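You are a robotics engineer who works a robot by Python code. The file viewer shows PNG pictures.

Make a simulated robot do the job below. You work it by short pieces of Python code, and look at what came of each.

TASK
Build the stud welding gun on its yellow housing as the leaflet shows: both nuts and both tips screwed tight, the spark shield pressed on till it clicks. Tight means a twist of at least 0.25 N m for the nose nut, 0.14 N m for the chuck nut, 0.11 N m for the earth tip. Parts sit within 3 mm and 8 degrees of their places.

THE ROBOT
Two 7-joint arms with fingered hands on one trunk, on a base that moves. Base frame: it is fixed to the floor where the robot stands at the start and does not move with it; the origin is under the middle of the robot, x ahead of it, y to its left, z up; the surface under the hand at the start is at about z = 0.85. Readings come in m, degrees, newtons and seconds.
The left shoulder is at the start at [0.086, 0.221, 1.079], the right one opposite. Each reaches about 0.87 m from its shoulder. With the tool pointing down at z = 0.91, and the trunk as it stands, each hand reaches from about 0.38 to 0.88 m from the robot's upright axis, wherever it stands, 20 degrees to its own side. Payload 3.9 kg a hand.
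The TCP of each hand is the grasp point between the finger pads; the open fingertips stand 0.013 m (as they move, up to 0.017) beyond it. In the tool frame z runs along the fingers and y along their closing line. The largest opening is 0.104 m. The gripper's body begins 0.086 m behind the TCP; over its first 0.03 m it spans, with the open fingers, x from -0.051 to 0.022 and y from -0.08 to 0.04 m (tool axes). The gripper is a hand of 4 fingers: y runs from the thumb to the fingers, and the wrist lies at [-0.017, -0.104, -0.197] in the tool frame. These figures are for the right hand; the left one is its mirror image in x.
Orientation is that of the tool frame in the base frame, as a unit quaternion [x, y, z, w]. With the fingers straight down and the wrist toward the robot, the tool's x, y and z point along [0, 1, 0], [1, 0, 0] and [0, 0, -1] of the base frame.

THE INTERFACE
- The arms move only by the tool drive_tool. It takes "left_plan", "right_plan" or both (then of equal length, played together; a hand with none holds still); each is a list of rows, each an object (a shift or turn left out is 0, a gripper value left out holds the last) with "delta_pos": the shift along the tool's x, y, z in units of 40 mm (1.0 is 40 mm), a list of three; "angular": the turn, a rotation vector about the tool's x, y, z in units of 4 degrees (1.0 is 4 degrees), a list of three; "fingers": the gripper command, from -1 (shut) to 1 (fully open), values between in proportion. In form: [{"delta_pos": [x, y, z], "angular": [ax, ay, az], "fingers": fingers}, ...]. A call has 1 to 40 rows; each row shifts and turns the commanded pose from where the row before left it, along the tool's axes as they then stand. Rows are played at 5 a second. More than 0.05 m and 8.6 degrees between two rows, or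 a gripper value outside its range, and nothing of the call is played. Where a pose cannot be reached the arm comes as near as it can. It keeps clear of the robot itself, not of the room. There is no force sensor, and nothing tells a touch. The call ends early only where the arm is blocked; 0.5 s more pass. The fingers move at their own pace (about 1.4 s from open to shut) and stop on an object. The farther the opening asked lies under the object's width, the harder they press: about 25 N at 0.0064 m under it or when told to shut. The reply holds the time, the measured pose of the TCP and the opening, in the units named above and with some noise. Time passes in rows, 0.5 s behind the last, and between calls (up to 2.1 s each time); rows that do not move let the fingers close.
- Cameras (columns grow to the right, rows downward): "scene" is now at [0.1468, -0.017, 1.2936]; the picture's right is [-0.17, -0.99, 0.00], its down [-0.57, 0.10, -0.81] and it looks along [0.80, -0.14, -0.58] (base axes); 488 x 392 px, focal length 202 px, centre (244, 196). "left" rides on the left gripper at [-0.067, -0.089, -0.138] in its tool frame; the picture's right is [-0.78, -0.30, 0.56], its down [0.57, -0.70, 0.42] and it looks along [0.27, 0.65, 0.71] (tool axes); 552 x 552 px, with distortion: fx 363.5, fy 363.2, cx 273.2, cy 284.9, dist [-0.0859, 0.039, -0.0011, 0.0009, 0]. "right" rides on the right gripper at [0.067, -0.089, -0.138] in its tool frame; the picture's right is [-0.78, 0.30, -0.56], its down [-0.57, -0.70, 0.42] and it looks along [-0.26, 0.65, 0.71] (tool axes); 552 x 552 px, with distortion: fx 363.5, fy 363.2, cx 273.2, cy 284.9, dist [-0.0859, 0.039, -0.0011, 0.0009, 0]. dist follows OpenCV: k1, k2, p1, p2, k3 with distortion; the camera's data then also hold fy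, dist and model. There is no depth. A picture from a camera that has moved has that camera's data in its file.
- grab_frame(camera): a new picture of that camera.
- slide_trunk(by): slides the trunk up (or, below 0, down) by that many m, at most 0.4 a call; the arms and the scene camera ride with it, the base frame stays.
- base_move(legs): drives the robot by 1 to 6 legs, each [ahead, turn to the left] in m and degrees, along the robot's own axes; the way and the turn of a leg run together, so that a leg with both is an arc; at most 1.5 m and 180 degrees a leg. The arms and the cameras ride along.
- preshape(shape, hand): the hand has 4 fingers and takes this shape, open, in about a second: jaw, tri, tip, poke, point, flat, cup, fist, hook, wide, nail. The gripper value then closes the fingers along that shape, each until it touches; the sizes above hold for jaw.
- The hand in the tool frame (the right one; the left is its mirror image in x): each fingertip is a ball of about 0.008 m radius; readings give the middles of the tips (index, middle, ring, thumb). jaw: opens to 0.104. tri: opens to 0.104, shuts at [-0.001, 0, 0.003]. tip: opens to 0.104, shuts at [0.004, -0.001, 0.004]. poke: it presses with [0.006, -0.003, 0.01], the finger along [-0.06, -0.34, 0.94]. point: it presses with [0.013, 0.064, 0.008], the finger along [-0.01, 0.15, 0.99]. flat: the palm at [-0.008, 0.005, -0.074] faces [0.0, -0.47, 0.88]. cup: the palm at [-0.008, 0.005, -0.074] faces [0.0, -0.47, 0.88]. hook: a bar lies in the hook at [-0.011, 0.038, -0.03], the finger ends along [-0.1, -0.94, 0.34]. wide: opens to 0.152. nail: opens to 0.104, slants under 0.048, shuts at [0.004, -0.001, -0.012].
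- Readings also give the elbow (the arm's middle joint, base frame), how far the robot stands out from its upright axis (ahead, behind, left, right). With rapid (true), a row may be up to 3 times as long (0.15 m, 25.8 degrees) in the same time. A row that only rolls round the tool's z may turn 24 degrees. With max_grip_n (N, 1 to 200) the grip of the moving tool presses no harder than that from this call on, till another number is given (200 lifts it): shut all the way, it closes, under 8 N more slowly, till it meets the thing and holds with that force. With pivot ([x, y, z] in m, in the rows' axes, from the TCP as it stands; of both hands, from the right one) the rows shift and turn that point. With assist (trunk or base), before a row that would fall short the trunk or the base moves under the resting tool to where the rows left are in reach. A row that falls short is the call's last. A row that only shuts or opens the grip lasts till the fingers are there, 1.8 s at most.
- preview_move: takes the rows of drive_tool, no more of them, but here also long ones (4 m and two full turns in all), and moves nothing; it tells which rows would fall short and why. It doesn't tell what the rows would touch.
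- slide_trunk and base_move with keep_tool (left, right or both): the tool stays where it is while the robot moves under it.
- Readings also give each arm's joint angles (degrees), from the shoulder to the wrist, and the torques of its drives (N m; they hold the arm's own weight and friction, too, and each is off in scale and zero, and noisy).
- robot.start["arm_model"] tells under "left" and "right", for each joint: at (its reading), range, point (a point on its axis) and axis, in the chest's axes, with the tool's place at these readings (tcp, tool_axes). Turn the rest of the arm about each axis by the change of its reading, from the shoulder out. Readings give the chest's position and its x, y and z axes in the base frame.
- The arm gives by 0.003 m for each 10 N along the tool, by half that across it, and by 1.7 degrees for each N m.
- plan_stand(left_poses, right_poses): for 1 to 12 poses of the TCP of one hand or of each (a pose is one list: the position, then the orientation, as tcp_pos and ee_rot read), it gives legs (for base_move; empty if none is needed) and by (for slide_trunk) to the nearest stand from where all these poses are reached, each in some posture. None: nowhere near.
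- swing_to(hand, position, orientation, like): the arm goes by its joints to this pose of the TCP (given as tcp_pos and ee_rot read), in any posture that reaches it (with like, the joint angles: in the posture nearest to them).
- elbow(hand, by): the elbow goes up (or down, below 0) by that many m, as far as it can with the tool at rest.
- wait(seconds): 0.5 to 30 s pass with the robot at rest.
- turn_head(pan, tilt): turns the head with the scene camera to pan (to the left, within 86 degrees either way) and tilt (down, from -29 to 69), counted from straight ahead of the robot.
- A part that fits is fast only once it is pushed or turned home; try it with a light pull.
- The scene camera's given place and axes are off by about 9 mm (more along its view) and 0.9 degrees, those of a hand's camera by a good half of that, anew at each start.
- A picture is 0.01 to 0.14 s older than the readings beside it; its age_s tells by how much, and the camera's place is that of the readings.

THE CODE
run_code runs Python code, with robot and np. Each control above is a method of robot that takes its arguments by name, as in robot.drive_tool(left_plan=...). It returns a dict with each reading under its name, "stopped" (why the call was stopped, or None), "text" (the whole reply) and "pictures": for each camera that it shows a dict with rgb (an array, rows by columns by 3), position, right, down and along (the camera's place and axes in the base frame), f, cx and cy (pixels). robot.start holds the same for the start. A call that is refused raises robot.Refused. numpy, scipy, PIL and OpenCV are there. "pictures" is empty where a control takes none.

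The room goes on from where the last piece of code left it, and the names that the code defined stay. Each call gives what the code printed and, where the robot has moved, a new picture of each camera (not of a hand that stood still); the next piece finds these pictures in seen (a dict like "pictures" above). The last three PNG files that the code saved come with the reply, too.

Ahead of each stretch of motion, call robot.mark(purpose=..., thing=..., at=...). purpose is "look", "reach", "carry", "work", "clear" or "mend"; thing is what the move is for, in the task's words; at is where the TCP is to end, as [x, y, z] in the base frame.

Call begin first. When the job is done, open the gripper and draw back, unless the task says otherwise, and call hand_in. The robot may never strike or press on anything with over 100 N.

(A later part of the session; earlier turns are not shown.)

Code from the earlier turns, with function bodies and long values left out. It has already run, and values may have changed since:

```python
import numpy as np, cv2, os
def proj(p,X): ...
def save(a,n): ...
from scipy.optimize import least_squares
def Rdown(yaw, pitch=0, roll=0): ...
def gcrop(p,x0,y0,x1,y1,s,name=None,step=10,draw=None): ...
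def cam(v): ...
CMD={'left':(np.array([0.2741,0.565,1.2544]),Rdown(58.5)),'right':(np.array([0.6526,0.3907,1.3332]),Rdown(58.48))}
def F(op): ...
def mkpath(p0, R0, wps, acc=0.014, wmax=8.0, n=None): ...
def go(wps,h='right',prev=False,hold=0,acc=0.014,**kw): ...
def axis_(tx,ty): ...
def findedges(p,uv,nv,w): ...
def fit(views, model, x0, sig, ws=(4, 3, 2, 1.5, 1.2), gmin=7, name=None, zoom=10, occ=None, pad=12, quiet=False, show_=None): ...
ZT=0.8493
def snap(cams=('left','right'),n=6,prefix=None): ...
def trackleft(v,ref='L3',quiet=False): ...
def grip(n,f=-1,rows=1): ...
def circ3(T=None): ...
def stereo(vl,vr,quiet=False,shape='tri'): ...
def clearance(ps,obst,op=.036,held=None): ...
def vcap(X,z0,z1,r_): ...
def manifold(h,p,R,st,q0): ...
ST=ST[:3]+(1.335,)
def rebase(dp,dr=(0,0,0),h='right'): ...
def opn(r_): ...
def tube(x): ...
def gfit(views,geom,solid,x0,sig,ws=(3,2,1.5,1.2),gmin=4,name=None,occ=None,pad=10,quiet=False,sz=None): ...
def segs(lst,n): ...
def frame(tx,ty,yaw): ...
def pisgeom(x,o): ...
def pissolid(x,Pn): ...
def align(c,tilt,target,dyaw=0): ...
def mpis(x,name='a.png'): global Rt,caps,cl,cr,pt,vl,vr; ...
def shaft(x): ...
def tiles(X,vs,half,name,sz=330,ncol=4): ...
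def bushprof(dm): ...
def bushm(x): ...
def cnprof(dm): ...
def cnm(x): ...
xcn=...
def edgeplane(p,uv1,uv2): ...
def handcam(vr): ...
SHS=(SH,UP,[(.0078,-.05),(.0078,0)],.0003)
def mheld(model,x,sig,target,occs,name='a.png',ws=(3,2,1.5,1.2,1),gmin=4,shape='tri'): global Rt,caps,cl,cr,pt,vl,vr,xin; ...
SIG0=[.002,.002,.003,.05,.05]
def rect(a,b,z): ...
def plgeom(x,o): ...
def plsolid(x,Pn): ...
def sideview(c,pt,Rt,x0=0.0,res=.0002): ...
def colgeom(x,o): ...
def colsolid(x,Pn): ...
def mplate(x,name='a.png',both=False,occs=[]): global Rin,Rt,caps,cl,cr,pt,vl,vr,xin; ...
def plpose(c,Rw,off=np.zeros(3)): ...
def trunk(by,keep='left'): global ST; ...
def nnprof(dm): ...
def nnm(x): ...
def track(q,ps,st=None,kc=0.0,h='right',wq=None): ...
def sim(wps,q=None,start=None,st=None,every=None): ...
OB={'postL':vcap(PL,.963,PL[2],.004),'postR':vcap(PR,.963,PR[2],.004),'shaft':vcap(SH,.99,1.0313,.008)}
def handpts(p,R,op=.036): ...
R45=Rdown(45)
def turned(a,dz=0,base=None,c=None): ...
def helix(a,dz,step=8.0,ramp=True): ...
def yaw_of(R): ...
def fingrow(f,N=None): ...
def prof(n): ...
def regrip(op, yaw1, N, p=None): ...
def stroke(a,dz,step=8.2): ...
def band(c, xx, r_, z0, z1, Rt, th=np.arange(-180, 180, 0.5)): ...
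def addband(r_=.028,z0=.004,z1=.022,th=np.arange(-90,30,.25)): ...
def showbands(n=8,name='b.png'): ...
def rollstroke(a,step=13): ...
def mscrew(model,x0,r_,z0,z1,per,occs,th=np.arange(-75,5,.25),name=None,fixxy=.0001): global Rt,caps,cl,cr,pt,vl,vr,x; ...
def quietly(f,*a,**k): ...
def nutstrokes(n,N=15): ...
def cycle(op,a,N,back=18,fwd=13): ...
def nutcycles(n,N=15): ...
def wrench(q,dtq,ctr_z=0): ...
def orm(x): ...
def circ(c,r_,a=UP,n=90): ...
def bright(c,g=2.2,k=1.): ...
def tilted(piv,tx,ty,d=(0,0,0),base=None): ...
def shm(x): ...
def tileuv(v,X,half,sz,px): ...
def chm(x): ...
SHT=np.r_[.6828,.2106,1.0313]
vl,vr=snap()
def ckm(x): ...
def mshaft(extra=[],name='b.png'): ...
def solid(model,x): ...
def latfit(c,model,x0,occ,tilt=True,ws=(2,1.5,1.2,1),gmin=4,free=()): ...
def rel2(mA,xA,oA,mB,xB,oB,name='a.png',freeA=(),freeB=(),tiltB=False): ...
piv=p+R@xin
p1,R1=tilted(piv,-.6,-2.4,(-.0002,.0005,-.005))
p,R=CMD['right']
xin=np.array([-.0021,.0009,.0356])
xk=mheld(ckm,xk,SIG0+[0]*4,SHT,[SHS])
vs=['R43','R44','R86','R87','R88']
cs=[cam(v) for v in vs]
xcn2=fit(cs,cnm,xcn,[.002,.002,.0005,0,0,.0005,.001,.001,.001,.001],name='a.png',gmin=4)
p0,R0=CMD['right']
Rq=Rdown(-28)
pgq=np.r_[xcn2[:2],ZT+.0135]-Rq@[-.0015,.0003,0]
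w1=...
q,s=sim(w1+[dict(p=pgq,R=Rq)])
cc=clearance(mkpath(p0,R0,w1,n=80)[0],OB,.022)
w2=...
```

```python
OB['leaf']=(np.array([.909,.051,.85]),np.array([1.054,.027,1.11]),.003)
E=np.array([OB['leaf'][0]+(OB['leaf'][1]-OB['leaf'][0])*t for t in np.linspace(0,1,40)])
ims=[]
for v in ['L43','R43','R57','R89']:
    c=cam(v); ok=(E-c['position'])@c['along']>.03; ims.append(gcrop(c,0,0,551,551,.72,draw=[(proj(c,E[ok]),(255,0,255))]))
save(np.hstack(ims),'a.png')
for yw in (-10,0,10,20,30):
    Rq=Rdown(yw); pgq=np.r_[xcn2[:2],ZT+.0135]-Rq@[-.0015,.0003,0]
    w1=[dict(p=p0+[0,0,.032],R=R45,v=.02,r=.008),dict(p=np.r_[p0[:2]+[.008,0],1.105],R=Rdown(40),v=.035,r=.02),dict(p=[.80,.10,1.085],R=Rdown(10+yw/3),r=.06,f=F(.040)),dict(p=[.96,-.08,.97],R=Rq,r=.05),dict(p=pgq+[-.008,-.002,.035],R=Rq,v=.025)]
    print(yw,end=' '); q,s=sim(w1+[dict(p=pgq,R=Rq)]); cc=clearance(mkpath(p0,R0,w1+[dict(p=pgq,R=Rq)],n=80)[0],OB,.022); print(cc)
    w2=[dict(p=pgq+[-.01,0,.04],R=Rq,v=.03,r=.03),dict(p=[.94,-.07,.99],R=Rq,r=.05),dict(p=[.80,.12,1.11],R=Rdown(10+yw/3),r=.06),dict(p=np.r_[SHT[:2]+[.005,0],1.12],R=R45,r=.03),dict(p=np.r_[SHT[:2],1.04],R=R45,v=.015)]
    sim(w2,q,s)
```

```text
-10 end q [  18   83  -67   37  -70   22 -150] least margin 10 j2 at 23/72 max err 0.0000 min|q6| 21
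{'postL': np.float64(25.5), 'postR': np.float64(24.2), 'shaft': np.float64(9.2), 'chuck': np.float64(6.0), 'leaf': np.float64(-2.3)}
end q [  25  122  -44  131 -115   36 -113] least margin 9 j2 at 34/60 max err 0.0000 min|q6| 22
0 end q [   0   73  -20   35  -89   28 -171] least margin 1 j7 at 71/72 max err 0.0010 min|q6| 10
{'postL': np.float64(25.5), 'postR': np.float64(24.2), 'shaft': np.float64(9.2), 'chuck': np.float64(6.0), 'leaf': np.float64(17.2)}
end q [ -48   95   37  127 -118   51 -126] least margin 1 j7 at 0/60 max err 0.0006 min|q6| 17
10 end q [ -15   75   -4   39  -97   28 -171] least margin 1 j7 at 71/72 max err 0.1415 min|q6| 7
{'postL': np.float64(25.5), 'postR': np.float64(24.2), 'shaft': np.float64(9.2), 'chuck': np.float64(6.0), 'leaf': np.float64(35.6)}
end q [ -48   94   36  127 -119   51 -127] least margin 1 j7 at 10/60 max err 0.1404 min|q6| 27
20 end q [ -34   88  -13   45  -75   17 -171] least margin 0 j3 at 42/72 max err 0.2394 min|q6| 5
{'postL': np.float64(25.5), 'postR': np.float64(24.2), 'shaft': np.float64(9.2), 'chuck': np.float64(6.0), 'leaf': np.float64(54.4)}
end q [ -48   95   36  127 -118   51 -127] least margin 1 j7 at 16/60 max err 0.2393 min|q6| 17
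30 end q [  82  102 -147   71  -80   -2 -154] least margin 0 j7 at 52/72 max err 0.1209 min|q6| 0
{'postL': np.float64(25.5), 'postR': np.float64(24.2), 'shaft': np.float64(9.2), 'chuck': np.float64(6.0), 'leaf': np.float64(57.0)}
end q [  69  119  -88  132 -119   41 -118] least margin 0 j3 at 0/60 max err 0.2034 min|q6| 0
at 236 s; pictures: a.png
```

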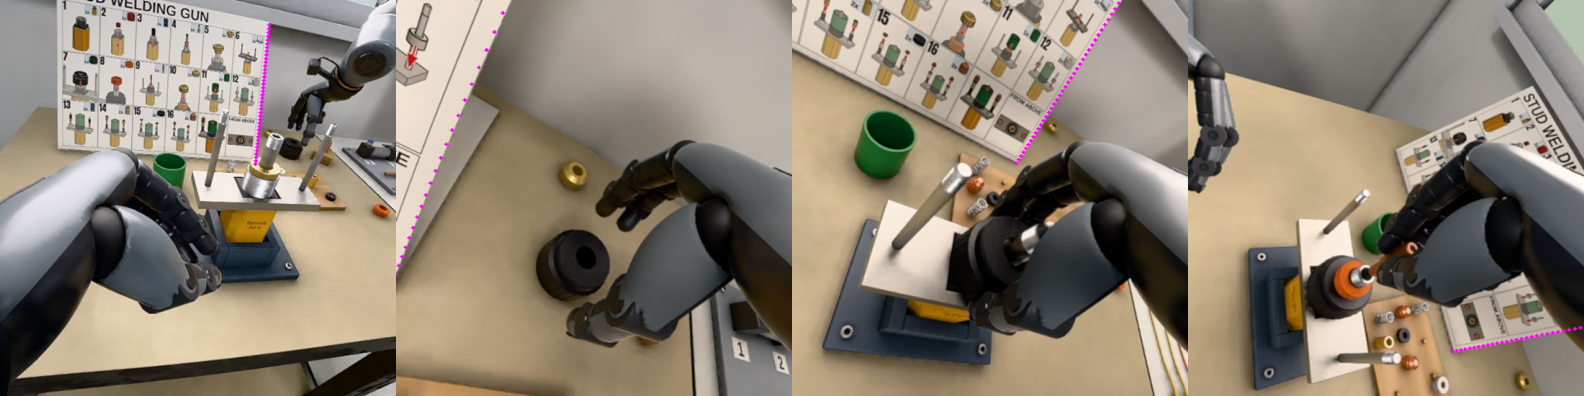

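```python
for yw in (0,8,15):
  for z in (1.25,1.2967):
    M=manifold('right',np.r_[xcn2[:2],.863],Rdown(yw),ST[:3]+(z,),np.radians([10,80,-50,36,-80,25,-160]))
    print(yw,z)
    for m in M[::4]:
        if m[2].min()>-12: print('   ',round(m[0],2),np.round(m[1]).astype(int),int(m[2].min()))
for yw,pi,ro in [(-5,0,0),(0,0,0),(5,0,0),(10,0,0)]:
    Rq=Rdown(yw,pi,ro); pgq=np.r_[xcn2[:2],ZT+.0135]-Rq@[-.0015,.0003,0]
    w1=[dict(p=p0+[0,0,.032],R=R45,v=.02,r=.008),dict(p=np.r_[p0[:2]+[.008,0],1.105],R=Rdown(40),v=.035,r=.02),dict(p=[.80,.10,1.085],R=Rdown(0),r=.06,f=F(.040)),dict(p=[.96,-.08,.97],R=Rq,r=.05),dict(p=pgq+[-.008,-.002,.035],R=Rq,v=.025),dict(p=pgq,R=Rq)]
    print(yw,end=' '); go(w1,prev=True)
```

```text
0 1.25
    1.25 [  27   94  -90   50  -31   14 -182] -10
    1.24 [  17   93  -75   48  -43   17 -176] -4
    1.23 [   8   91  -58   46  -55   21 -171] 0
    1.22 [   1   88  -42   44  -68   24 -168] 4
    1.2 [  -4   83  -25   43  -81   29 -166] 5
    1.18 [  -8   78   -9   43  -95   34 -166] 6
    1.16 [  -8   71    7   43 -109   39 -167] 4
    1.13 [  -7   64   22   44 -124   44 -171] 1
    1.1 [  -4   56   36   46 -137   50 -176] -3
    1.08 [   1   49   50   49 -151   54 -183] -10
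0 1.2967
    1.25 [  16   84  -73   39  -40   16 -182] -10
    1.23 [  10   82  -58   37  -54   19 -177] -5
    1.22 [   5   79  -42   35  -69   23 -174] -1
    1.21 [   1   75  -26   34  -83   27 -172] 0
    1.19 [  -1   70   -9   34  -98   31 -173] 0
    1.18 [  -2   65    7   34 -112   35 -174] -2
    1.16 [  -1   59   23   36 -127   40 -177] -5
    1.14 [   2   53   38   38 -141   44 -182] -9
8 1.25
    1.17 [  -8   74   -3   40  -89   34 -184] -11
8 1.2967
15 1.25
15 1.2967
-5 PREVIEW 21 rows: every row is in reach
right fingertips at the last pose, as now bent (base frame): [[1.056, -0.063, 0.86], [1.054, -0.082, 0.86], [1.04, -0.1, 0.929], [1.037, -0.07, 0.861]]
0 PREVIEW 21 rows: every row is in reach
right fingertips at the last pose, as now bent (base frame): [[1.055, -0.063, 0.86], [1.055, -0.082, 0.86], [1.042, -0.1, 0.929], [1.037, -0.071, 0.861]]
5 PREVIEW 21 rows: right hand would fall short: row 16, 17, 18, 19, 20 (row 16: joint 7 at its end (1 is at the shoulder); short by 0.021 m and 0.0 degrees; another posture of the arm reaches the last pose; with assist the robot looks for a place from which the rows are in reach)
right fingertips at the last pose, as now bent (base frame): [[1.055, -0.062, 0.86], [1.056, -0.081, 0.86], [1.045, -0.101, 0.929], [1.037, -0.071, 0.861]]
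10 PREVIEW 21 rows: right hand would fall short: row 15, 16, 17, 18, 19, 20 (row 15: joint 3, 7 at its end (1 is at the shoulder); short by 0.01 m and 1.0 degrees; another posture of the arm reaches the last pose; with assist the robot looks for a place from which the rows are in reach)
right fingertips at the last pose, as now bent (base frame): [[1.053, -0.061, 0.86], [1.057, -0.08, 0.86], [1.047, -0.101, 0.929], [1.037, -0.072, 0.861]]
at 236 s; pictures: scene
```

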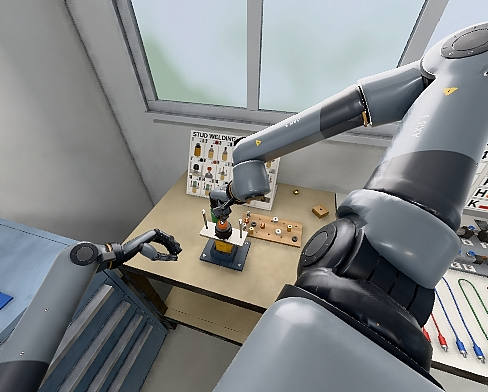

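```python
A,B=OB['leaf'][:2]
dirn=(B-A)/np.linalg.norm(B-A); e1=np.array([-.16,-.987,0]); e1-=dirn*(e1@dirn); e1/=np.linalg.norm(e1); e2=np.cross(dirn,e1)
data=[]
for v in ['L43','R43','R44','R57','R89','R73']:
    c=cam(v); t=np.linspace(.05,.95,60); X=A+t[:,None]*(B-A); dep=(X-c['position'])@c['along']; uv=proj(c,X); ok=(dep>.04)&(uv.min(1)>25)&(uv.max(1)<527)
    if ok.sum()<3: continue
    tt=proj(c,X+dirn*1e-3)-uv; nv=np.c_[tt[:,1],-tt[:,0]]; nv/=np.linalg.norm(nv,axis=1)[:,None]
    off,g=findedges(c,uv[ok],nv[ok],20 if dep[ok].mean()<.25 else 4); k=g>12
    data.append((c,t[ok][k],(uv[ok]+nv[ok]*off[:,None])[k],nv[ok][k])); print(v,k.sum(),np.round(np.percentile(off[k],[10,50,90]),1),round(dep[ok].mean(),2))
f=lambda y:np.concatenate([((proj(c,A+e1*y[0]+e2*y[1]+t[:,None]*(B-A+e1*(y[2]-y[0])+e2*(y[3]-y[1])))-E_)*nv).sum(1) for c,t,E_,nv in data]+[y/.005])
y=least_squares(f,np.zeros(4),loss='cauchy',x_scale=1e-3).x; print(y*1e3,e2)
OB['leaf']=(A+e1*y[0]+e2*y[1],B+e1*y[2]+e2*y[3],.003)
Rq=Rdown(-3); pgq=np.r_[xcn2[:2],ZT+.0135]-Rq@[-.0015,.0003,0]
w1=[dict(p=p0+[0,0,.032],R=R45,v=.02,r=.008),dict(p=np.r_[p0[:2]+[.008,0],1.105],R=Rdown(40),v=.035,r=.02),dict(p=[.80,.10,1.085],R=Rdown(0),r=.06,f=F(.040)),dict(p=[.96,-.095,.96],R=Rdown(-10),r=.05),dict(p=pgq+[-.012,-.008,.035],R=Rq,v=.025)]
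q,s=sim(w1+[dict(p=pgq,R=Rq)]); cc=clearance(mkpath(p0,R0,w1+[dict(p=pgq+[0,0,.02],R=Rq),dict(p=pgq,R=Rq)],n=120)[0],OB,.022); print(cc)
c=cam('L44'); pc=cam('R44')['position']; u=proj(c,pc); 
sph=[proj(c,pc+.032*(np.cos(a)*c['right']+np.sin(a)*c['down'])) for a in np.linspace(0,6.28,40)]
save(gcrop(c,u[0]-60,u[1]-60,u[0]+100,u[1]+100,5,draw=[(np.array(sph),(255,0,255))]),'a.png')
```

```text
L43 60 [-0.4 -0.2 -0. ] 0.57
R43 24 [-3.  -2.  -1.3] 0.12
R44 9 [-6.5 -5.8 -5.1] 0.08
R57 53 [-1.7 -1.4 -1.2] 0.41
R89 36 [-1.5 -1.4 -1.1] 0.4
R73 45 [-2.3 -2.  -1.7] 0.41
[ 0.96257436 -3.17393766  1.09284058  0.63207897] [ 0.8593229  -0.1393026  -0.49209647]
end q [  14   83  -66   38  -55   19 -169] least margin 3 j7 at 71/72 max err 0.0000 min|q6| 15
{'postL': np.float64(25.4), 'postR': np.float64(24.1), 'shaft': np.float64(9.0), 'chuck': np.float64(6.0), 'leaf': np.float64(10.0)}
at 236 s; pictures: a.png
```

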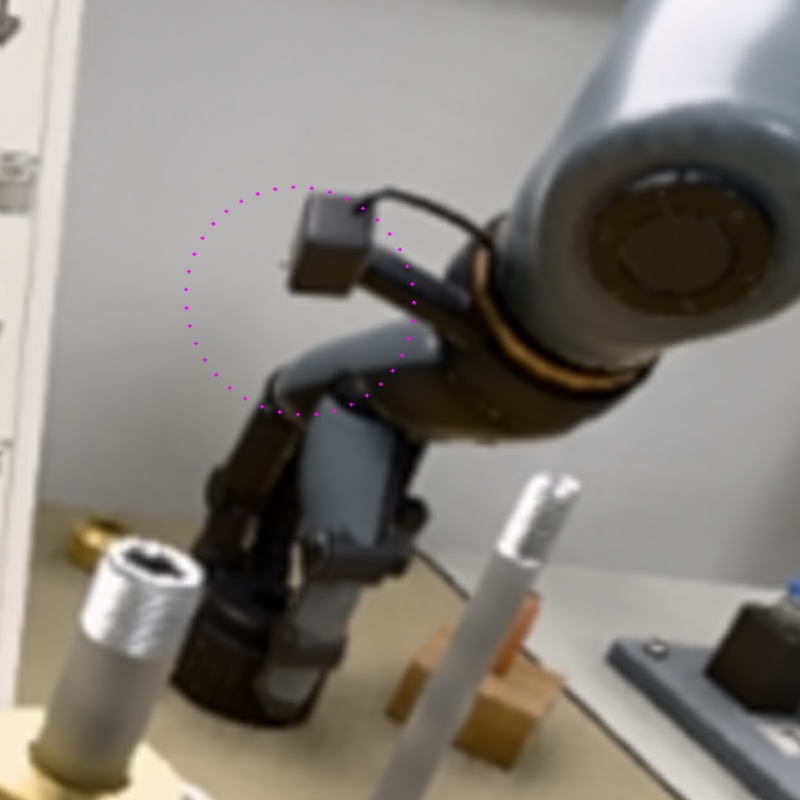

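```python
p0,R0=CMD['right']; Rq=Rdown(-5); pgq=np.r_[xcn2[:2],ZT+.0135]-Rq@[-.0015,.0003,0]
w1=[dict(p=p0+[0,0,.035],R=R0,v=.02,r=.008),dict(p=np.r_[p0[:2]+[.008,0],1.108],R=Rdown(40),v=.035,r=.02),dict(p=[.80,.10,1.085],R=Rdown(0),r=.06,f=F(.040)),dict(p=[.96,-.095,.96],R=Rdown(-12),r=.05),dict(p=pgq+[-.012,-.008,.035],R=Rq,v=.025)]
q,s=sim(w1+[dict(p=pgq,R=Rq)]); cc=clearance(mkpath(p0,R0,w1+[dict(p=pgq+[0,0,.02],R=Rq),dict(p=pgq,R=Rq)],n=120)[0],OB,.022); print(cc)
assert min(cc.values())>4
robot.mark(purpose='clear',thing='chuck',at=[float(p0[0]),float(p0[1]),1.10])
fingrow(F(.022))
robot.mark(purpose='reach',thing='chuck nut',at=pgq.tolist())
r=go(w1)
def cnm(x): return x[:3],axis_(x[3],x[4]),[(x[5],0),(x[5],x[6]),(x[7],x[8])],[(x[9],x[8])]
vl,vr=snap(); cr,pt,Rt,caps=handcam(vr)
x=fit([cr],cnm,np.r_[xcn2[:2],ZT,0,0,.014,.0115,.0103,.016,.0065],[.003,.003,.0003,0,0,.0002,.0005,.0005,.0005,.0003],occ=[([],caps)],name='a.png',gmin=4)
cl=trackleft(vl,quiet=True)
xk2=fit([cl],ckm,np.r_[SHT[:2],1.0114,0,0,xk[5:]],[.0005,.0005,.002,.03,.03,0,0,0,0],occ=[([SHS],[])],name='b.png',gmin=4,pad=25)
```

```text
end q [  15   83  -66   38  -61   20 -163] least margin 9 j7 at 71/72 max err 0.0000 min|q6| 17
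{'postL': np.float64(25.4), 'postR': np.float64(24.1), 'shaft': np.float64(9.0), 'chuck': np.float64(6.0), 'leaf': np.float64(6.1)}
right t 242.0 tcp [ 1.0353 -0.0785  0.8985] off mm [-1.  -0.2  0.7] rot [-0.23  0.25 -0.27] open 0.0406 q [13.6, 93.7, -68.2, 50.2, -63.2, 18.9, -154.7] trunk 1.2965
   tips [[8.8, 27.1, 4.0], [-11.2, 29.0, 3.8], [-29.9, -7.2, -54.0], [0.1, -27.1, 2.8]] tq [6.23, 19.89, 4.51, -5.28, 0.61, -0.7, 0.09]
cam-cmd [-1.3 -0.6 -0.5] read-cmd [-1.  -0.2  0.7]
x [1050.62, -71.37, 849.33, 0.0, 0.0, 14.13, 11.54, 10.4, 15.88, 6.47] sd [0.23, 0.17, 0.3, 0.0, 0.0, 0.06, 0.31, 0.08, 0.3, 0.07] [(205, 0.16)]
x [682.67, 210.55, 1011.69, -23.72, 30.47, 4.32, 19.86, 1.0, 50.8] sd [0.4, 0.38, 0.34, 16.84, 14.37, 0.0, 0.0, 0.0, 0.0] [(103, 0.46)]
at 242 s; pictures: scene, right, a.png, b.png
```

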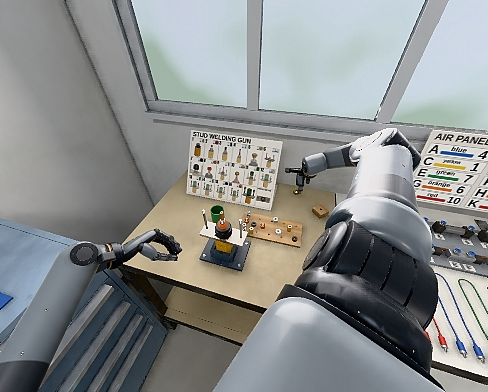

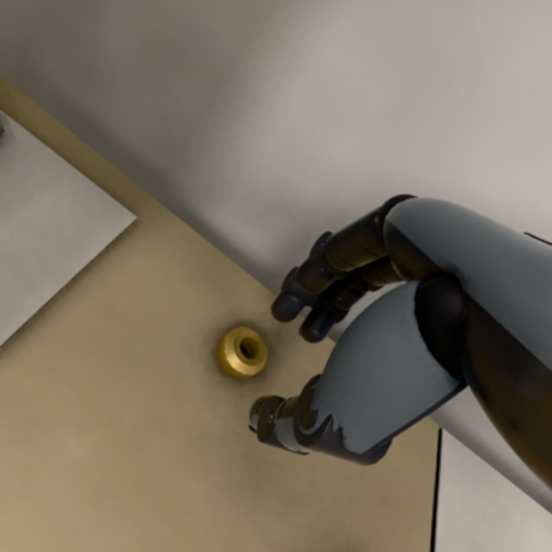

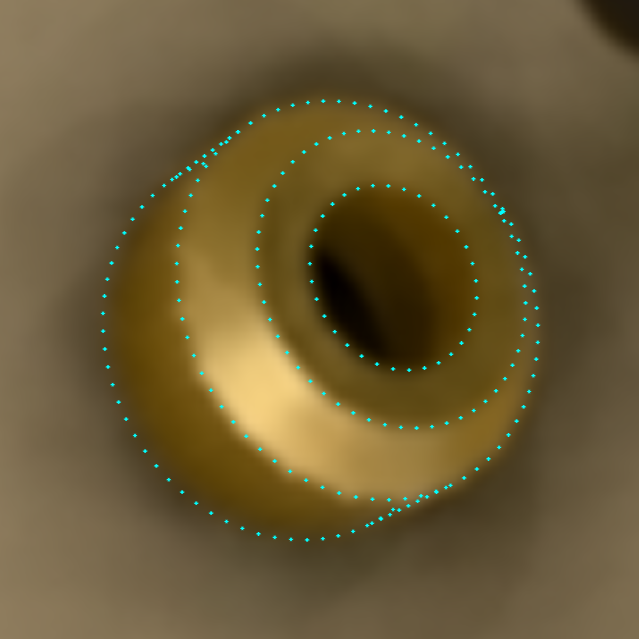

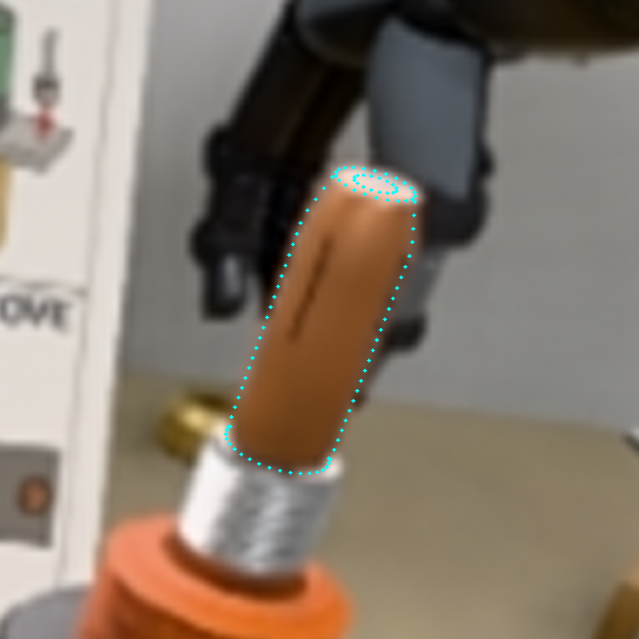

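```python
xcn=x.copy()
pgq=np.r_[x[:2],ZT+.0133]-Rq@[-.0015,.0003,0]
r=go([dict(p=pgq+[0,0,.02],R=Rq,v=.015,r=.008),dict(p=pgq,R=Rq,v=.012)])
grip(12); print(circ3())
vl,vr=snap(); cr,pt,Rt,caps=handcam(vr)
x=fit([cr],cnm,x,[.003,.003,.0003,.02,.02,0,0,0,0,0],occ=[([],caps)],name='a.png',gmin=4)
xin=Rt.T@(x[:3]-pt); print('xin',xin*1e3)
```

```text
right t 243.3 tcp [ 1.0478 -0.0703  0.8636] off mm [-2.7 -0.5  1. ] rot [-0.23  0.25 -0.27] open 0.0406 q [15.5, 83.4, -66.3, 37.8, -61.4, 20.2, -161.8] trunk 1.2965
   tips [[8.8, 27.1, 4.0], [-11.2, 29.0, 3.8], [-29.9, -7.2, -54.0], [0.1, -27.1, 2.8]] tq [6.2, 19.25, 4.45, -5.06, 0.78, -0.72, 0.03]
right t 244.6 tcp [ 1.0477 -0.0704  0.864 ] off mm [-2.8 -0.6  1.4] rot [-0.15  0.17 -0.27] open 0.0213 q [15.5, 83.5, -66.4, 37.8, -61.5, 20.2, -161.7] trunk 1.2965
   tips [[8.0, 18.1, 3.6], [-10.9, 16.0, 4.4], [-29.8, -7.1, -55.2], [0.4, -20.6, 3.6]] tq [6.34, 19.4, 4.13, -4.81, 0.68, -0.73, 0.1]
(array([ 0.00050266, -0.00052391,  0.00386667]), np.float64(0.020076355794838047))
cam-cmd [-1.7 -1.9  0.8] read-cmd [-2.8 -0.6  1.4]
x [1050.57, -70.6, 849.44, -20.48, 3.44, 14.13, 11.54, 10.4, 15.88, 6.47] sd [0.25, 0.2, 0.28, 8.2, 7.19, 0.0, 0.0, 0.0, 0.0, 0.0] [(127, 0.24)]
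xin [-0.681211    0.21068597 13.90072763]
at 245 s; pictures: scene, right, a.png
```

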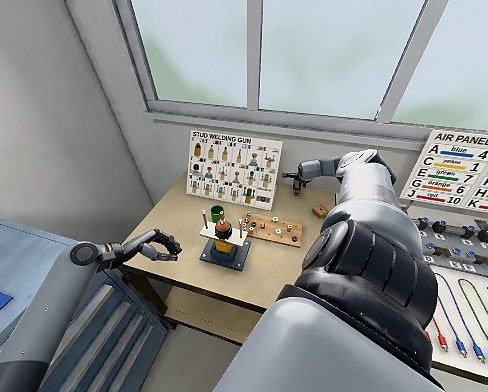

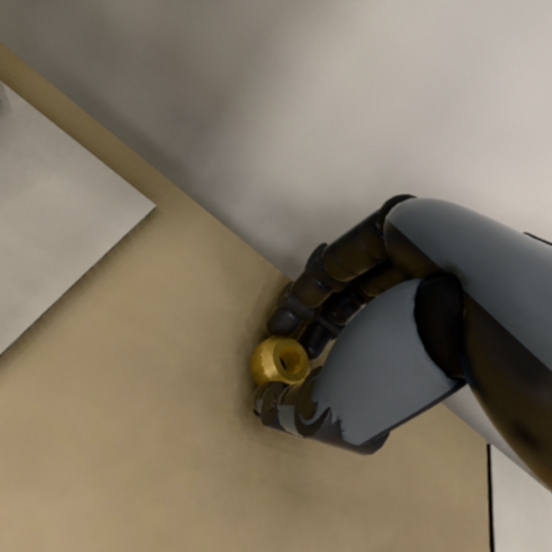

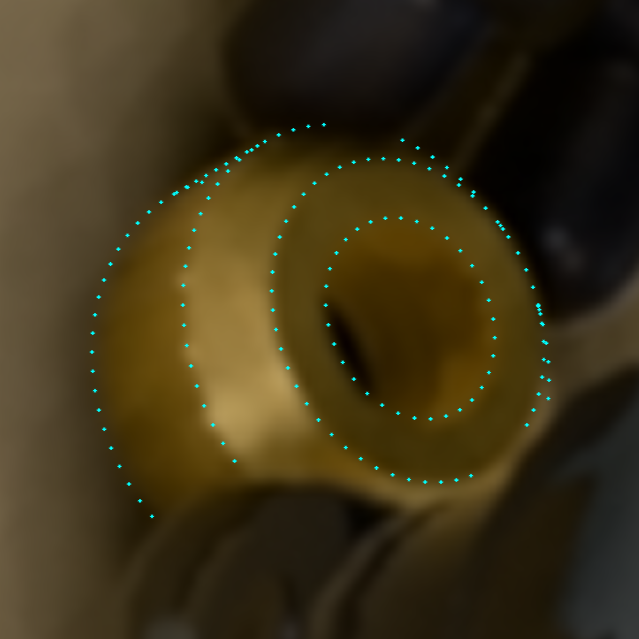

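```python
ph=np.r_[SHT[:2]+[.0008,-.0003]-(R45@xin)[:2],1.0665+.013]
w2=[dict(p=pgq+[-.006,-.004,.035],R=Rq,v=.025,r=.02),dict(p=[.95,-.095,.975],R=Rdown(-14),r=.05),dict(p=[.80,.11,1.11],R=Rdown(0),r=.06),dict(p=np.r_[ph[:2]+[.004,0],1.122],R=R45,r=.03),dict(p=ph,R=R45,v=.015)]
sim(w2+[dict(p=ph-[0,0,.04],R=R45)]); cc=clearance(mkpath(*CMD['right'],w2,n=120)[0],OB,.022,held=(.014,.014)); print(cc)
assert min(cc['postL'],cc['postR'])>15 and cc['leaf']>2
robot.mark(purpose='carry',thing='chuck nut',at=[float(ph[0]),float(ph[1]),1.04])
r=go(w2)
x[3:5]=0
x=mheld(cnm,x,SIG0+[0]*5,np.r_[SHT[:2],1.0625],[SHS])
xk2=fit([cl,cr],ckm,np.r_[SHT[:2],1.0115,0,0,xk[5:]],[.0005,.0005,.0005,.03,.03,0,0,0,0],occ=[([SHS,solid(cnm,x)],caps)]*2,name='b.png',gmin=4,pad=20)
print('chuck top',(xk2[:3]+axis_(*xk2[3:5])*xk2[8]-SHT)*1e3)
```

```text
end q [  25  122  -44  131 -115   36 -113] least margin 8 j2 at 41/72 max err 0.0000 min|q6| 19
{'postL': np.float64(36.4), 'postR': np.float64(41.9), 'shaft': np.float64(28.6), 'chuck': np.float64(1.2), 'leaf': np.float64(4.5)}
right t 249.1 tcp [0.6803 0.2104 1.0798] off mm [-2.7 -0.2  0.3] rot [ 0.11 -0.04 -0.28] open 0.0198 q [31.2, 128.0, -45.6, 132.4, -104.1, 35.5, -120.0] trunk 1.2974
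   tips [[7.9, 16.4, 4.2], [-10.2, 14.7, 3.4], [-29.4, -5.1, -63.8], [-1.3, -19.5, 3.1]] tq [5.74, 8.6, 6.46, -3.26, 0.22, -0.38, 0.1]
tool-cmd [-1.83 -0.65  0.31] [ 0.04 -0.2  -0.32]
x [682.13, 209.88, 1065.47, -78.9, -45.95, 14.13, 11.54, 10.4, 15.88, 6.47] sd [0.11, 0.09, 0.06, 5.71, 6.03, 0.0, 0.0, 0.0, 0.0, 0.0] [(144, 0.47), (133, 0.37)]
bottom [-0.67 -0.72  2.97] tilt [-4.52 -2.63] in tool [-0.74  0.59 14.35]
x [683.03, 210.55, 1011.61, 2.26, -6.98, 4.32, 19.86, 1.0, 50.8] sd [0.3, 0.24, 0.16, 10.38, 9.26, 0.0, 0.0, 0.0, 0.0] [(73, 0.17), (42, 0.41)]
chuck top [ 0.34109346 -0.40599057 31.10762014]
at 249 s; pictures: scene, right, a.png, b.png
```

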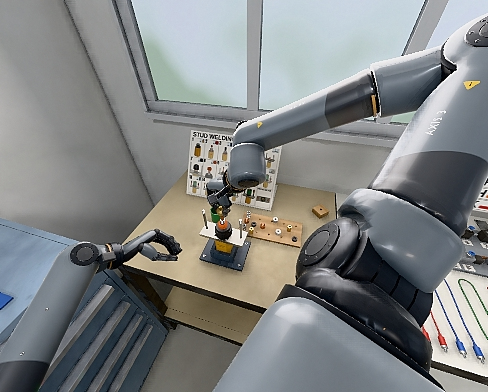

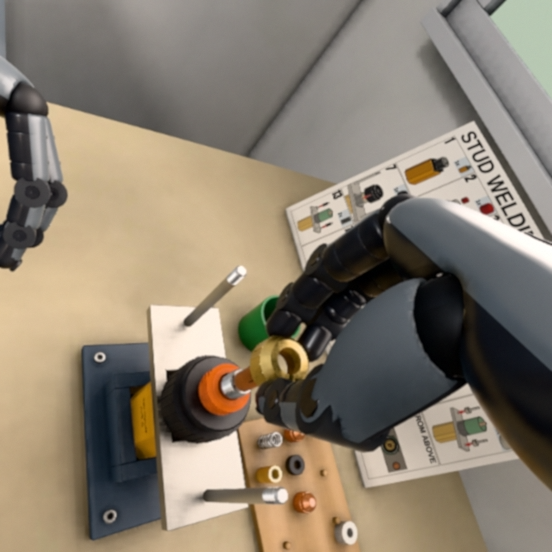

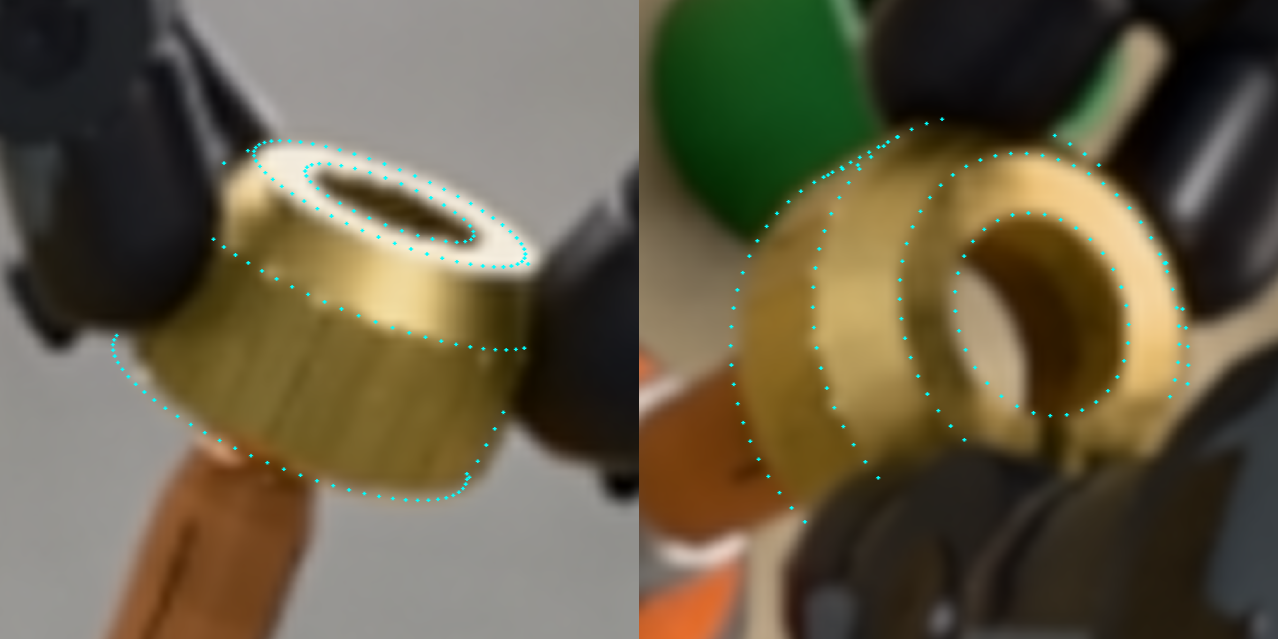

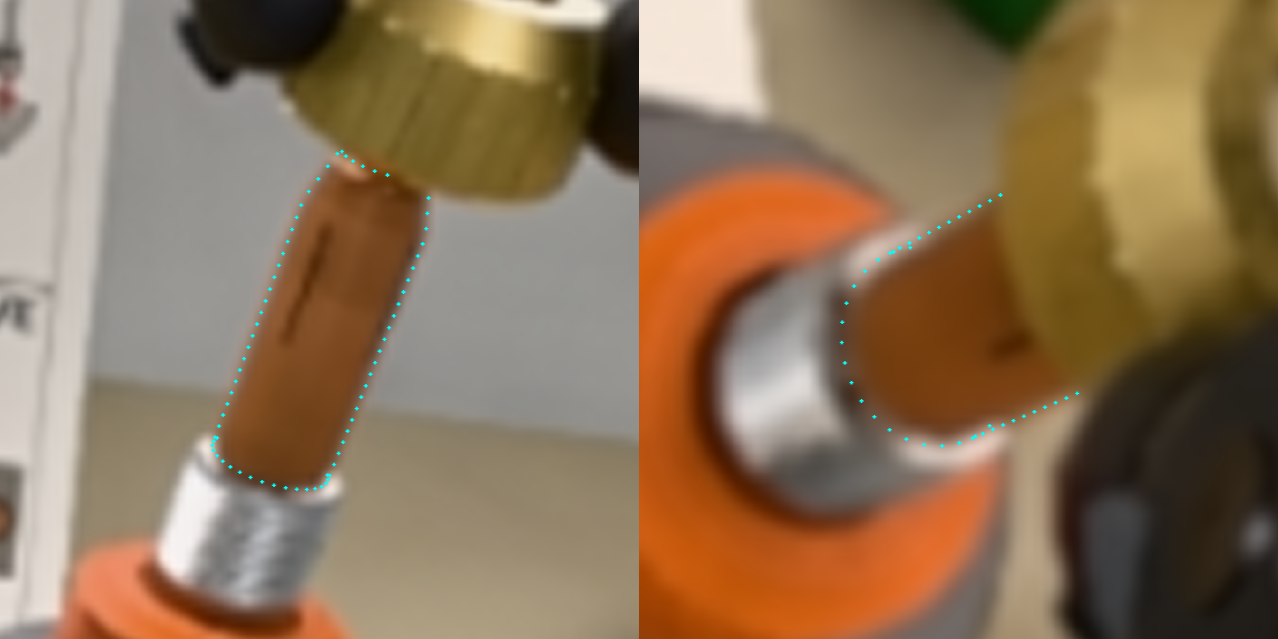

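```python
def cktop(x): # origin: chuck's top centre
    return x[:3],axis_(x[3],x[4]),[(.006,-.031),(.006,-.0055,0),(.0043,0)],[(.0023,0)]
xt=np.r_[SHT[:2],1.0624,0,0]
x[:2]-=[.0007,0]
d,t,dz=rel2(cnm,x,[],cktop,xt,[SHS,solid(cnm,x)],tiltB=True)
x2=fit([cl],cnm,x,[.001,.001,.002,.05,.05,0,0,0,0,0],occ=[([],caps)],name='b.png',ws=(2,1.5,1.2,1),gmin=4); print(np.degrees(x2[3:5]))
x3=fit([cr],cnm,x,[.001,.001,.002,.05,.05,0,0,0,0,0],occ=[([],caps)],name='c.png',ws=(2,1.5,1.2,1),gmin=4); print(np.degrees(x3[3:5]))
```

```text
lateral [-1.75 -0.51] -> off [-1.84 -0.72] tilt [-3.31 -2.81] dz [2.97 2.08] target [682.82 210.52] [1062.51 1064.26]
x [681.67, 209.16, 1065.36, -72.88, -34.07, 14.13, 11.54, 10.4, 15.88, 6.47] sd [0.68, 0.62, 0.19, 6.85, 7.33, 0.0, 0.0, 0.0, 0.0, 0.0] [(151, 0.38)]
[-4.17569329 -1.95228444]
x [682.62, 210.13, 1065.38, -98.82, -62.1, 14.13, 11.54, 10.4, 15.88, 6.47] sd [0.41, 0.13, 0.45, 8.74, 7.83, 0.0, 0.0, 0.0, 0.0, 0.0] [(131, 0.29)]
[-5.66195365 -3.55800897]
at 249 s; pictures: a.png, b.png, c.png
```

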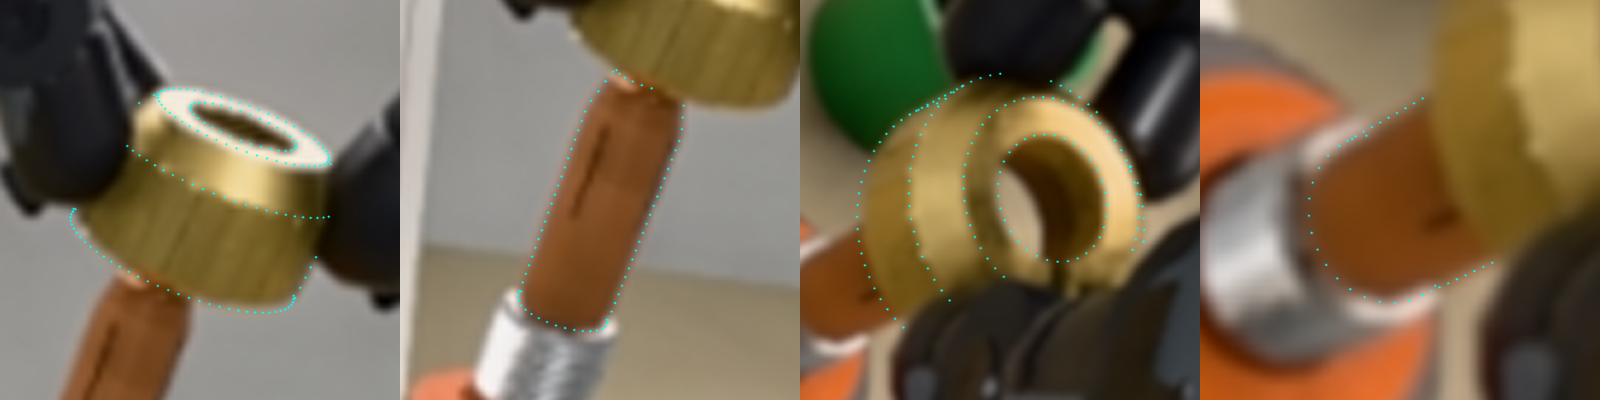

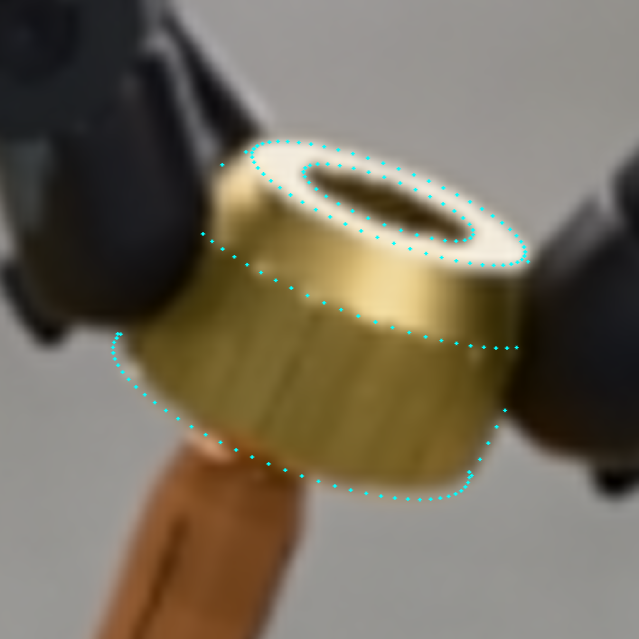

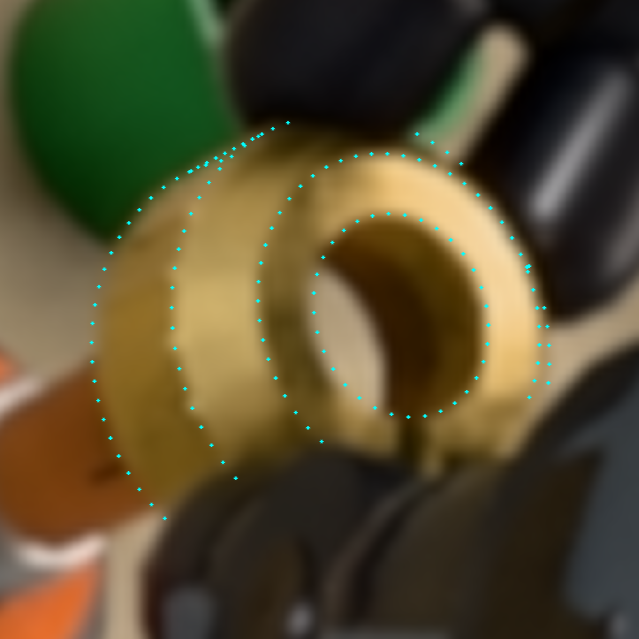

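```python
def refit(model,x,occs,dims=(),name='a.png',gmin=4,ws=(3,2,1.5,1.2,1)):
    # snap; joint fit only for a start, then per-camera sideways offsets
    global cl,cr,pt,Rt,caps,vl,vr,xin
    vl,vr=snap(); cl,cr,pt,Rt,caps=stereo(vl,vr,True)
    x=np.array(x,float); x[:3]=pt+Rt@xin; x[3:5]=(Rt@ain)[:2]
    x=fit([cl,cr],model,x,[.0015,.0015,.002,.04,.04]+[0]*(len(x)-5),ws=ws,gmin=gmin,occ=[(occs,caps)]*2,quiet=True); xin=Rt.T@(x[:3]-pt)
    print('joint',np.round(x[:3]*1e3,2),'tilt',np.round(np.degrees(x[3:5]),2),'in tool',np.round(xin*1e3,2)); return x
x[3:5]=np.radians([-4.2,-2.6]); ain=Rt.T@axis_(*x[3:5])
p,R=CMD['right']; piv=p+R@xin
p1,R1=tilted(piv,4.2,2.6,(.0011,.0003,-.002))
r=go([dict(p=p1,R=R1,v=.003,w=1.6,r=.001),dict(p=p1-[0,0,.007],R=R1,v=.003)])
x=refit(cnm,x,[SHS])
d,t,dz=rel2(cnm,x,[solid(cktop,xt)],cktop,xt,[SHS,solid(cnm,x)],tiltB=False)
```

```text
right t 250.6 tcp [0.6832 0.211  1.0718] off mm [-1.9 -0.6  1.3] rot [ 0.06  0.2  -0.33] open 0.0198 q [30.0, 124.7, -46.1, 127.9, -96.2, 37.1, -128.8] trunk 1.2974
   tips [[8.2, 17.3, 4.4], [-10.2, 14.7, 3.4], [-29.4, -5.1, -63.8], [0.8, -20.3, 3.3]] tq [6.5, 9.42, 7.0, -3.24, 0.42, -0.6, 0.09]
tool-cmd [-1.5  -0.85  0.37] [ 0.16  0.18 -0.31]
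joint [ 683.95  210.08 1055.84] tilt [-0.8   1.06] in tool [-1.06  1.04 14.98]
lateral [-0.58 -1.51] -> off [ 0.84 -1.47] tilt [-1.2   1.49] dz [-6.59 -6.95] target [681.47 211.38] [1062.4  1062.85]
at 251 s; pictures: scene, right, a.png
```

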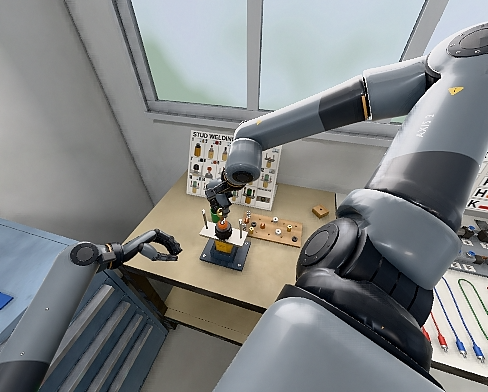

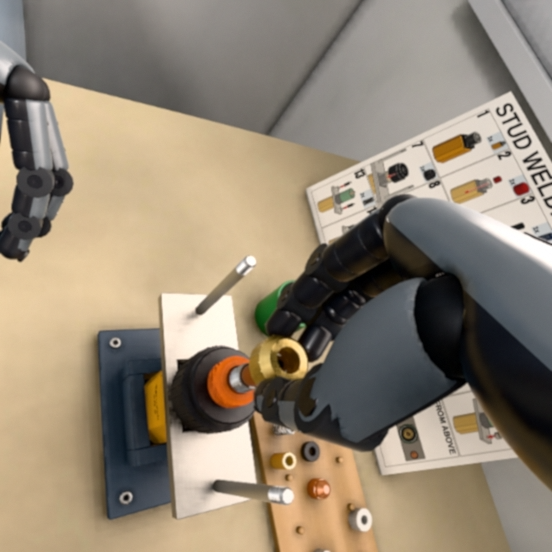

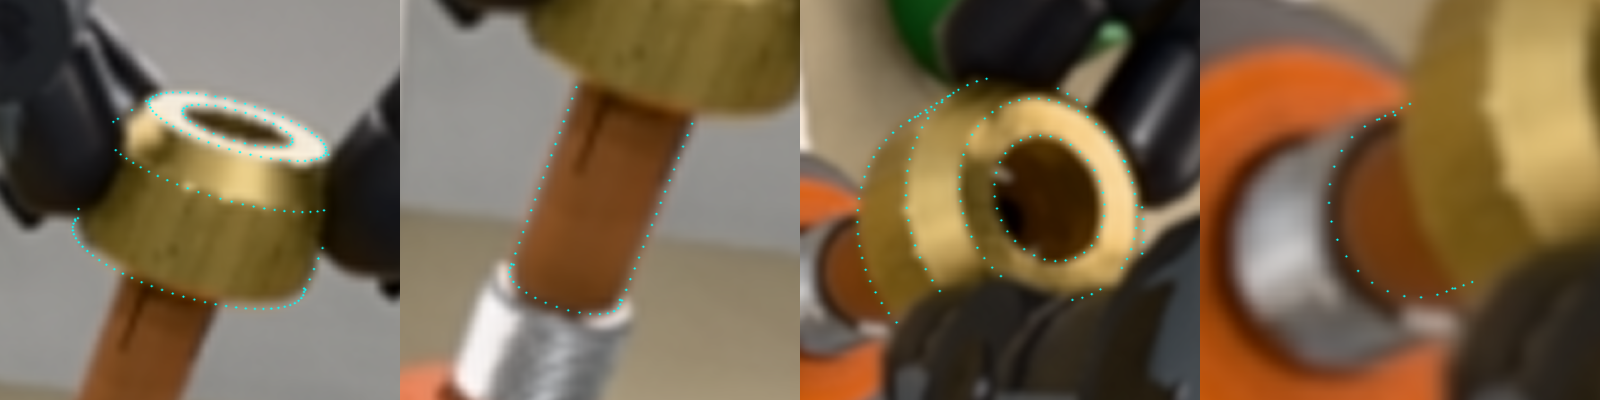

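```python
p,R=CMD['right']; piv=p+R@xin; ain=Rt.T@axis_(*np.radians([-1,1.2]))
p1,R1=tilted(piv,.8,-1.0,(.0001,.0004,-.004))
r=go([dict(p=p1,R=R1,v=.003,w=1.,r=.001),dict(p=p1-[0,0,.0175],R=R1,v=.004)])
x=refit(cnm,x,[SHS,solid(cktop,xt)])
d,t,dz=rel2(cnm,x,[solid(cktop,xt)],cktop,xt,[SHS,solid(cnm,x)],tiltB=False)
```

```text
right t 252.3 tcp [0.6849 0.2127 1.0498] off mm [-0.5  1.   0.8] rot [-0.11 -0.07 -0.27] open 0.0189 q [28.1, 121.7, -46.9, 127.2, -101.3, 35.7, -125.4] trunk 1.2974
   tips [[8.2, 17.3, 4.4], [-10.8, 15.9, 4.1], [-29.4, -5.1, -63.8], [-1.2, -18.7, 2.6]] tq [7.02, 9.53, 6.85, -2.67, 0.39, -0.49, 0.1]
tool-cmd [-1.49 -0.06 -0.02] [-0.15 -0.22 -0.3 ]
joint [ 683.95  211.2  1034.61] tilt [ 1.93 -0.99] in tool [-0.87  0.84 14.34]
lateral [0.12 0.8 ] -> off [-0.7   0.75] tilt [ 4.08 -1.08] dz [-27.86 -28.91] target [683.23 210.4 ] [1062.42 1063.54]
at 252 s; pictures: scene, right, a.png
```

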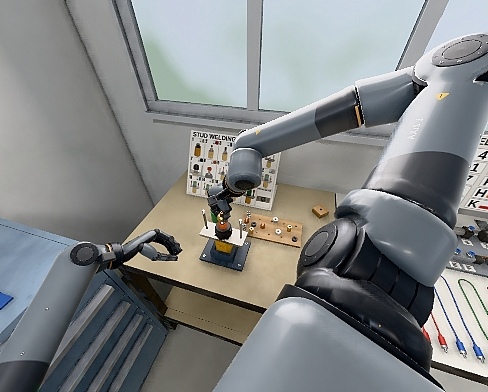

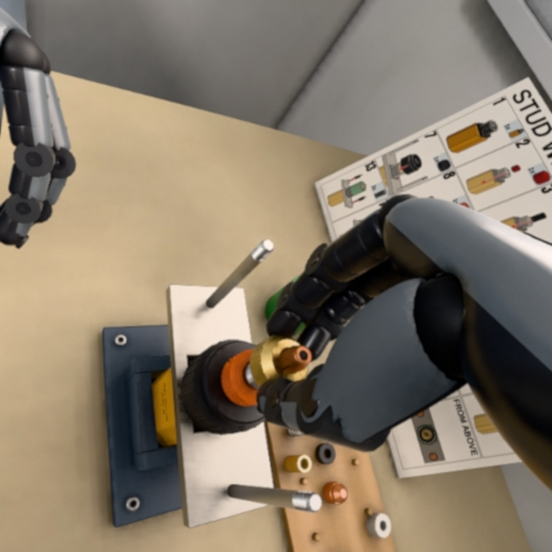

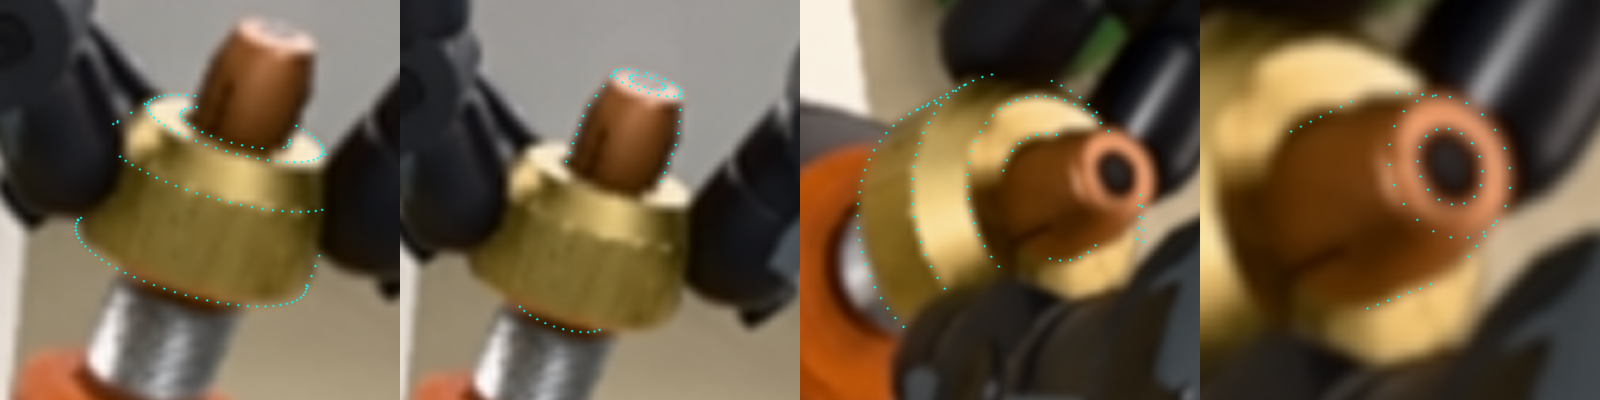

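```python
p,R=CMD['right']; piv=p+R@(xin-[0,0,.006]); ain=Rt.T@axis_(*np.radians([2.2,-1]))
p1,R1=tilted(piv,-2.0,.7,(-.0002,-.0003,-.002))
r=go([dict(p=p1,R=R1,v=.002,w=1.,r=.001),dict(p=p1-[0,0,.006],R=R1,v=.003)])
x=refit(cnm,x,[SHS,solid(cktop,xt)])
d,t,dz=rel2(cnm,x,[solid(cktop,xt)],cktop,xt,[SHS,solid(cnm,x)],tiltB=False)
```

```text
right t 253.6 tcp [0.6831 0.2134 1.0415] off mm [-1.8  1.9  0.5] rot [ 0.07  0.04 -0.18] open 0.0194 q [27.7, 120.0, -46.0, 128.1, -107.0, 37.9, -121.1] trunk 1.2974
   tips [[8.2, 17.3, 4.4], [-11.1, 15.2, 3.1], [-29.4, -5.1, -63.8], [0.8, -18.9, 3.1]] tq [6.85, 9.74, 6.86, -2.41, 0.36, -0.39, 0.11]
tool-cmd [-1.37 -0.14 -0.01] [ 0.12 -0.02 -0.31]
joint [ 683.78  210.74 1026.87] tilt [-2.05  1.04] in tool [-0.75  0.59 14.09]
lateral [0.35 0.29] -> off [0.18 0.3 ] tilt [-1.13  0.58] dz [-34.91 -35.78] target [682.8  210.55] [1061.71 1062.7 ]
at 254 s; pictures: scene, right, a.png
```

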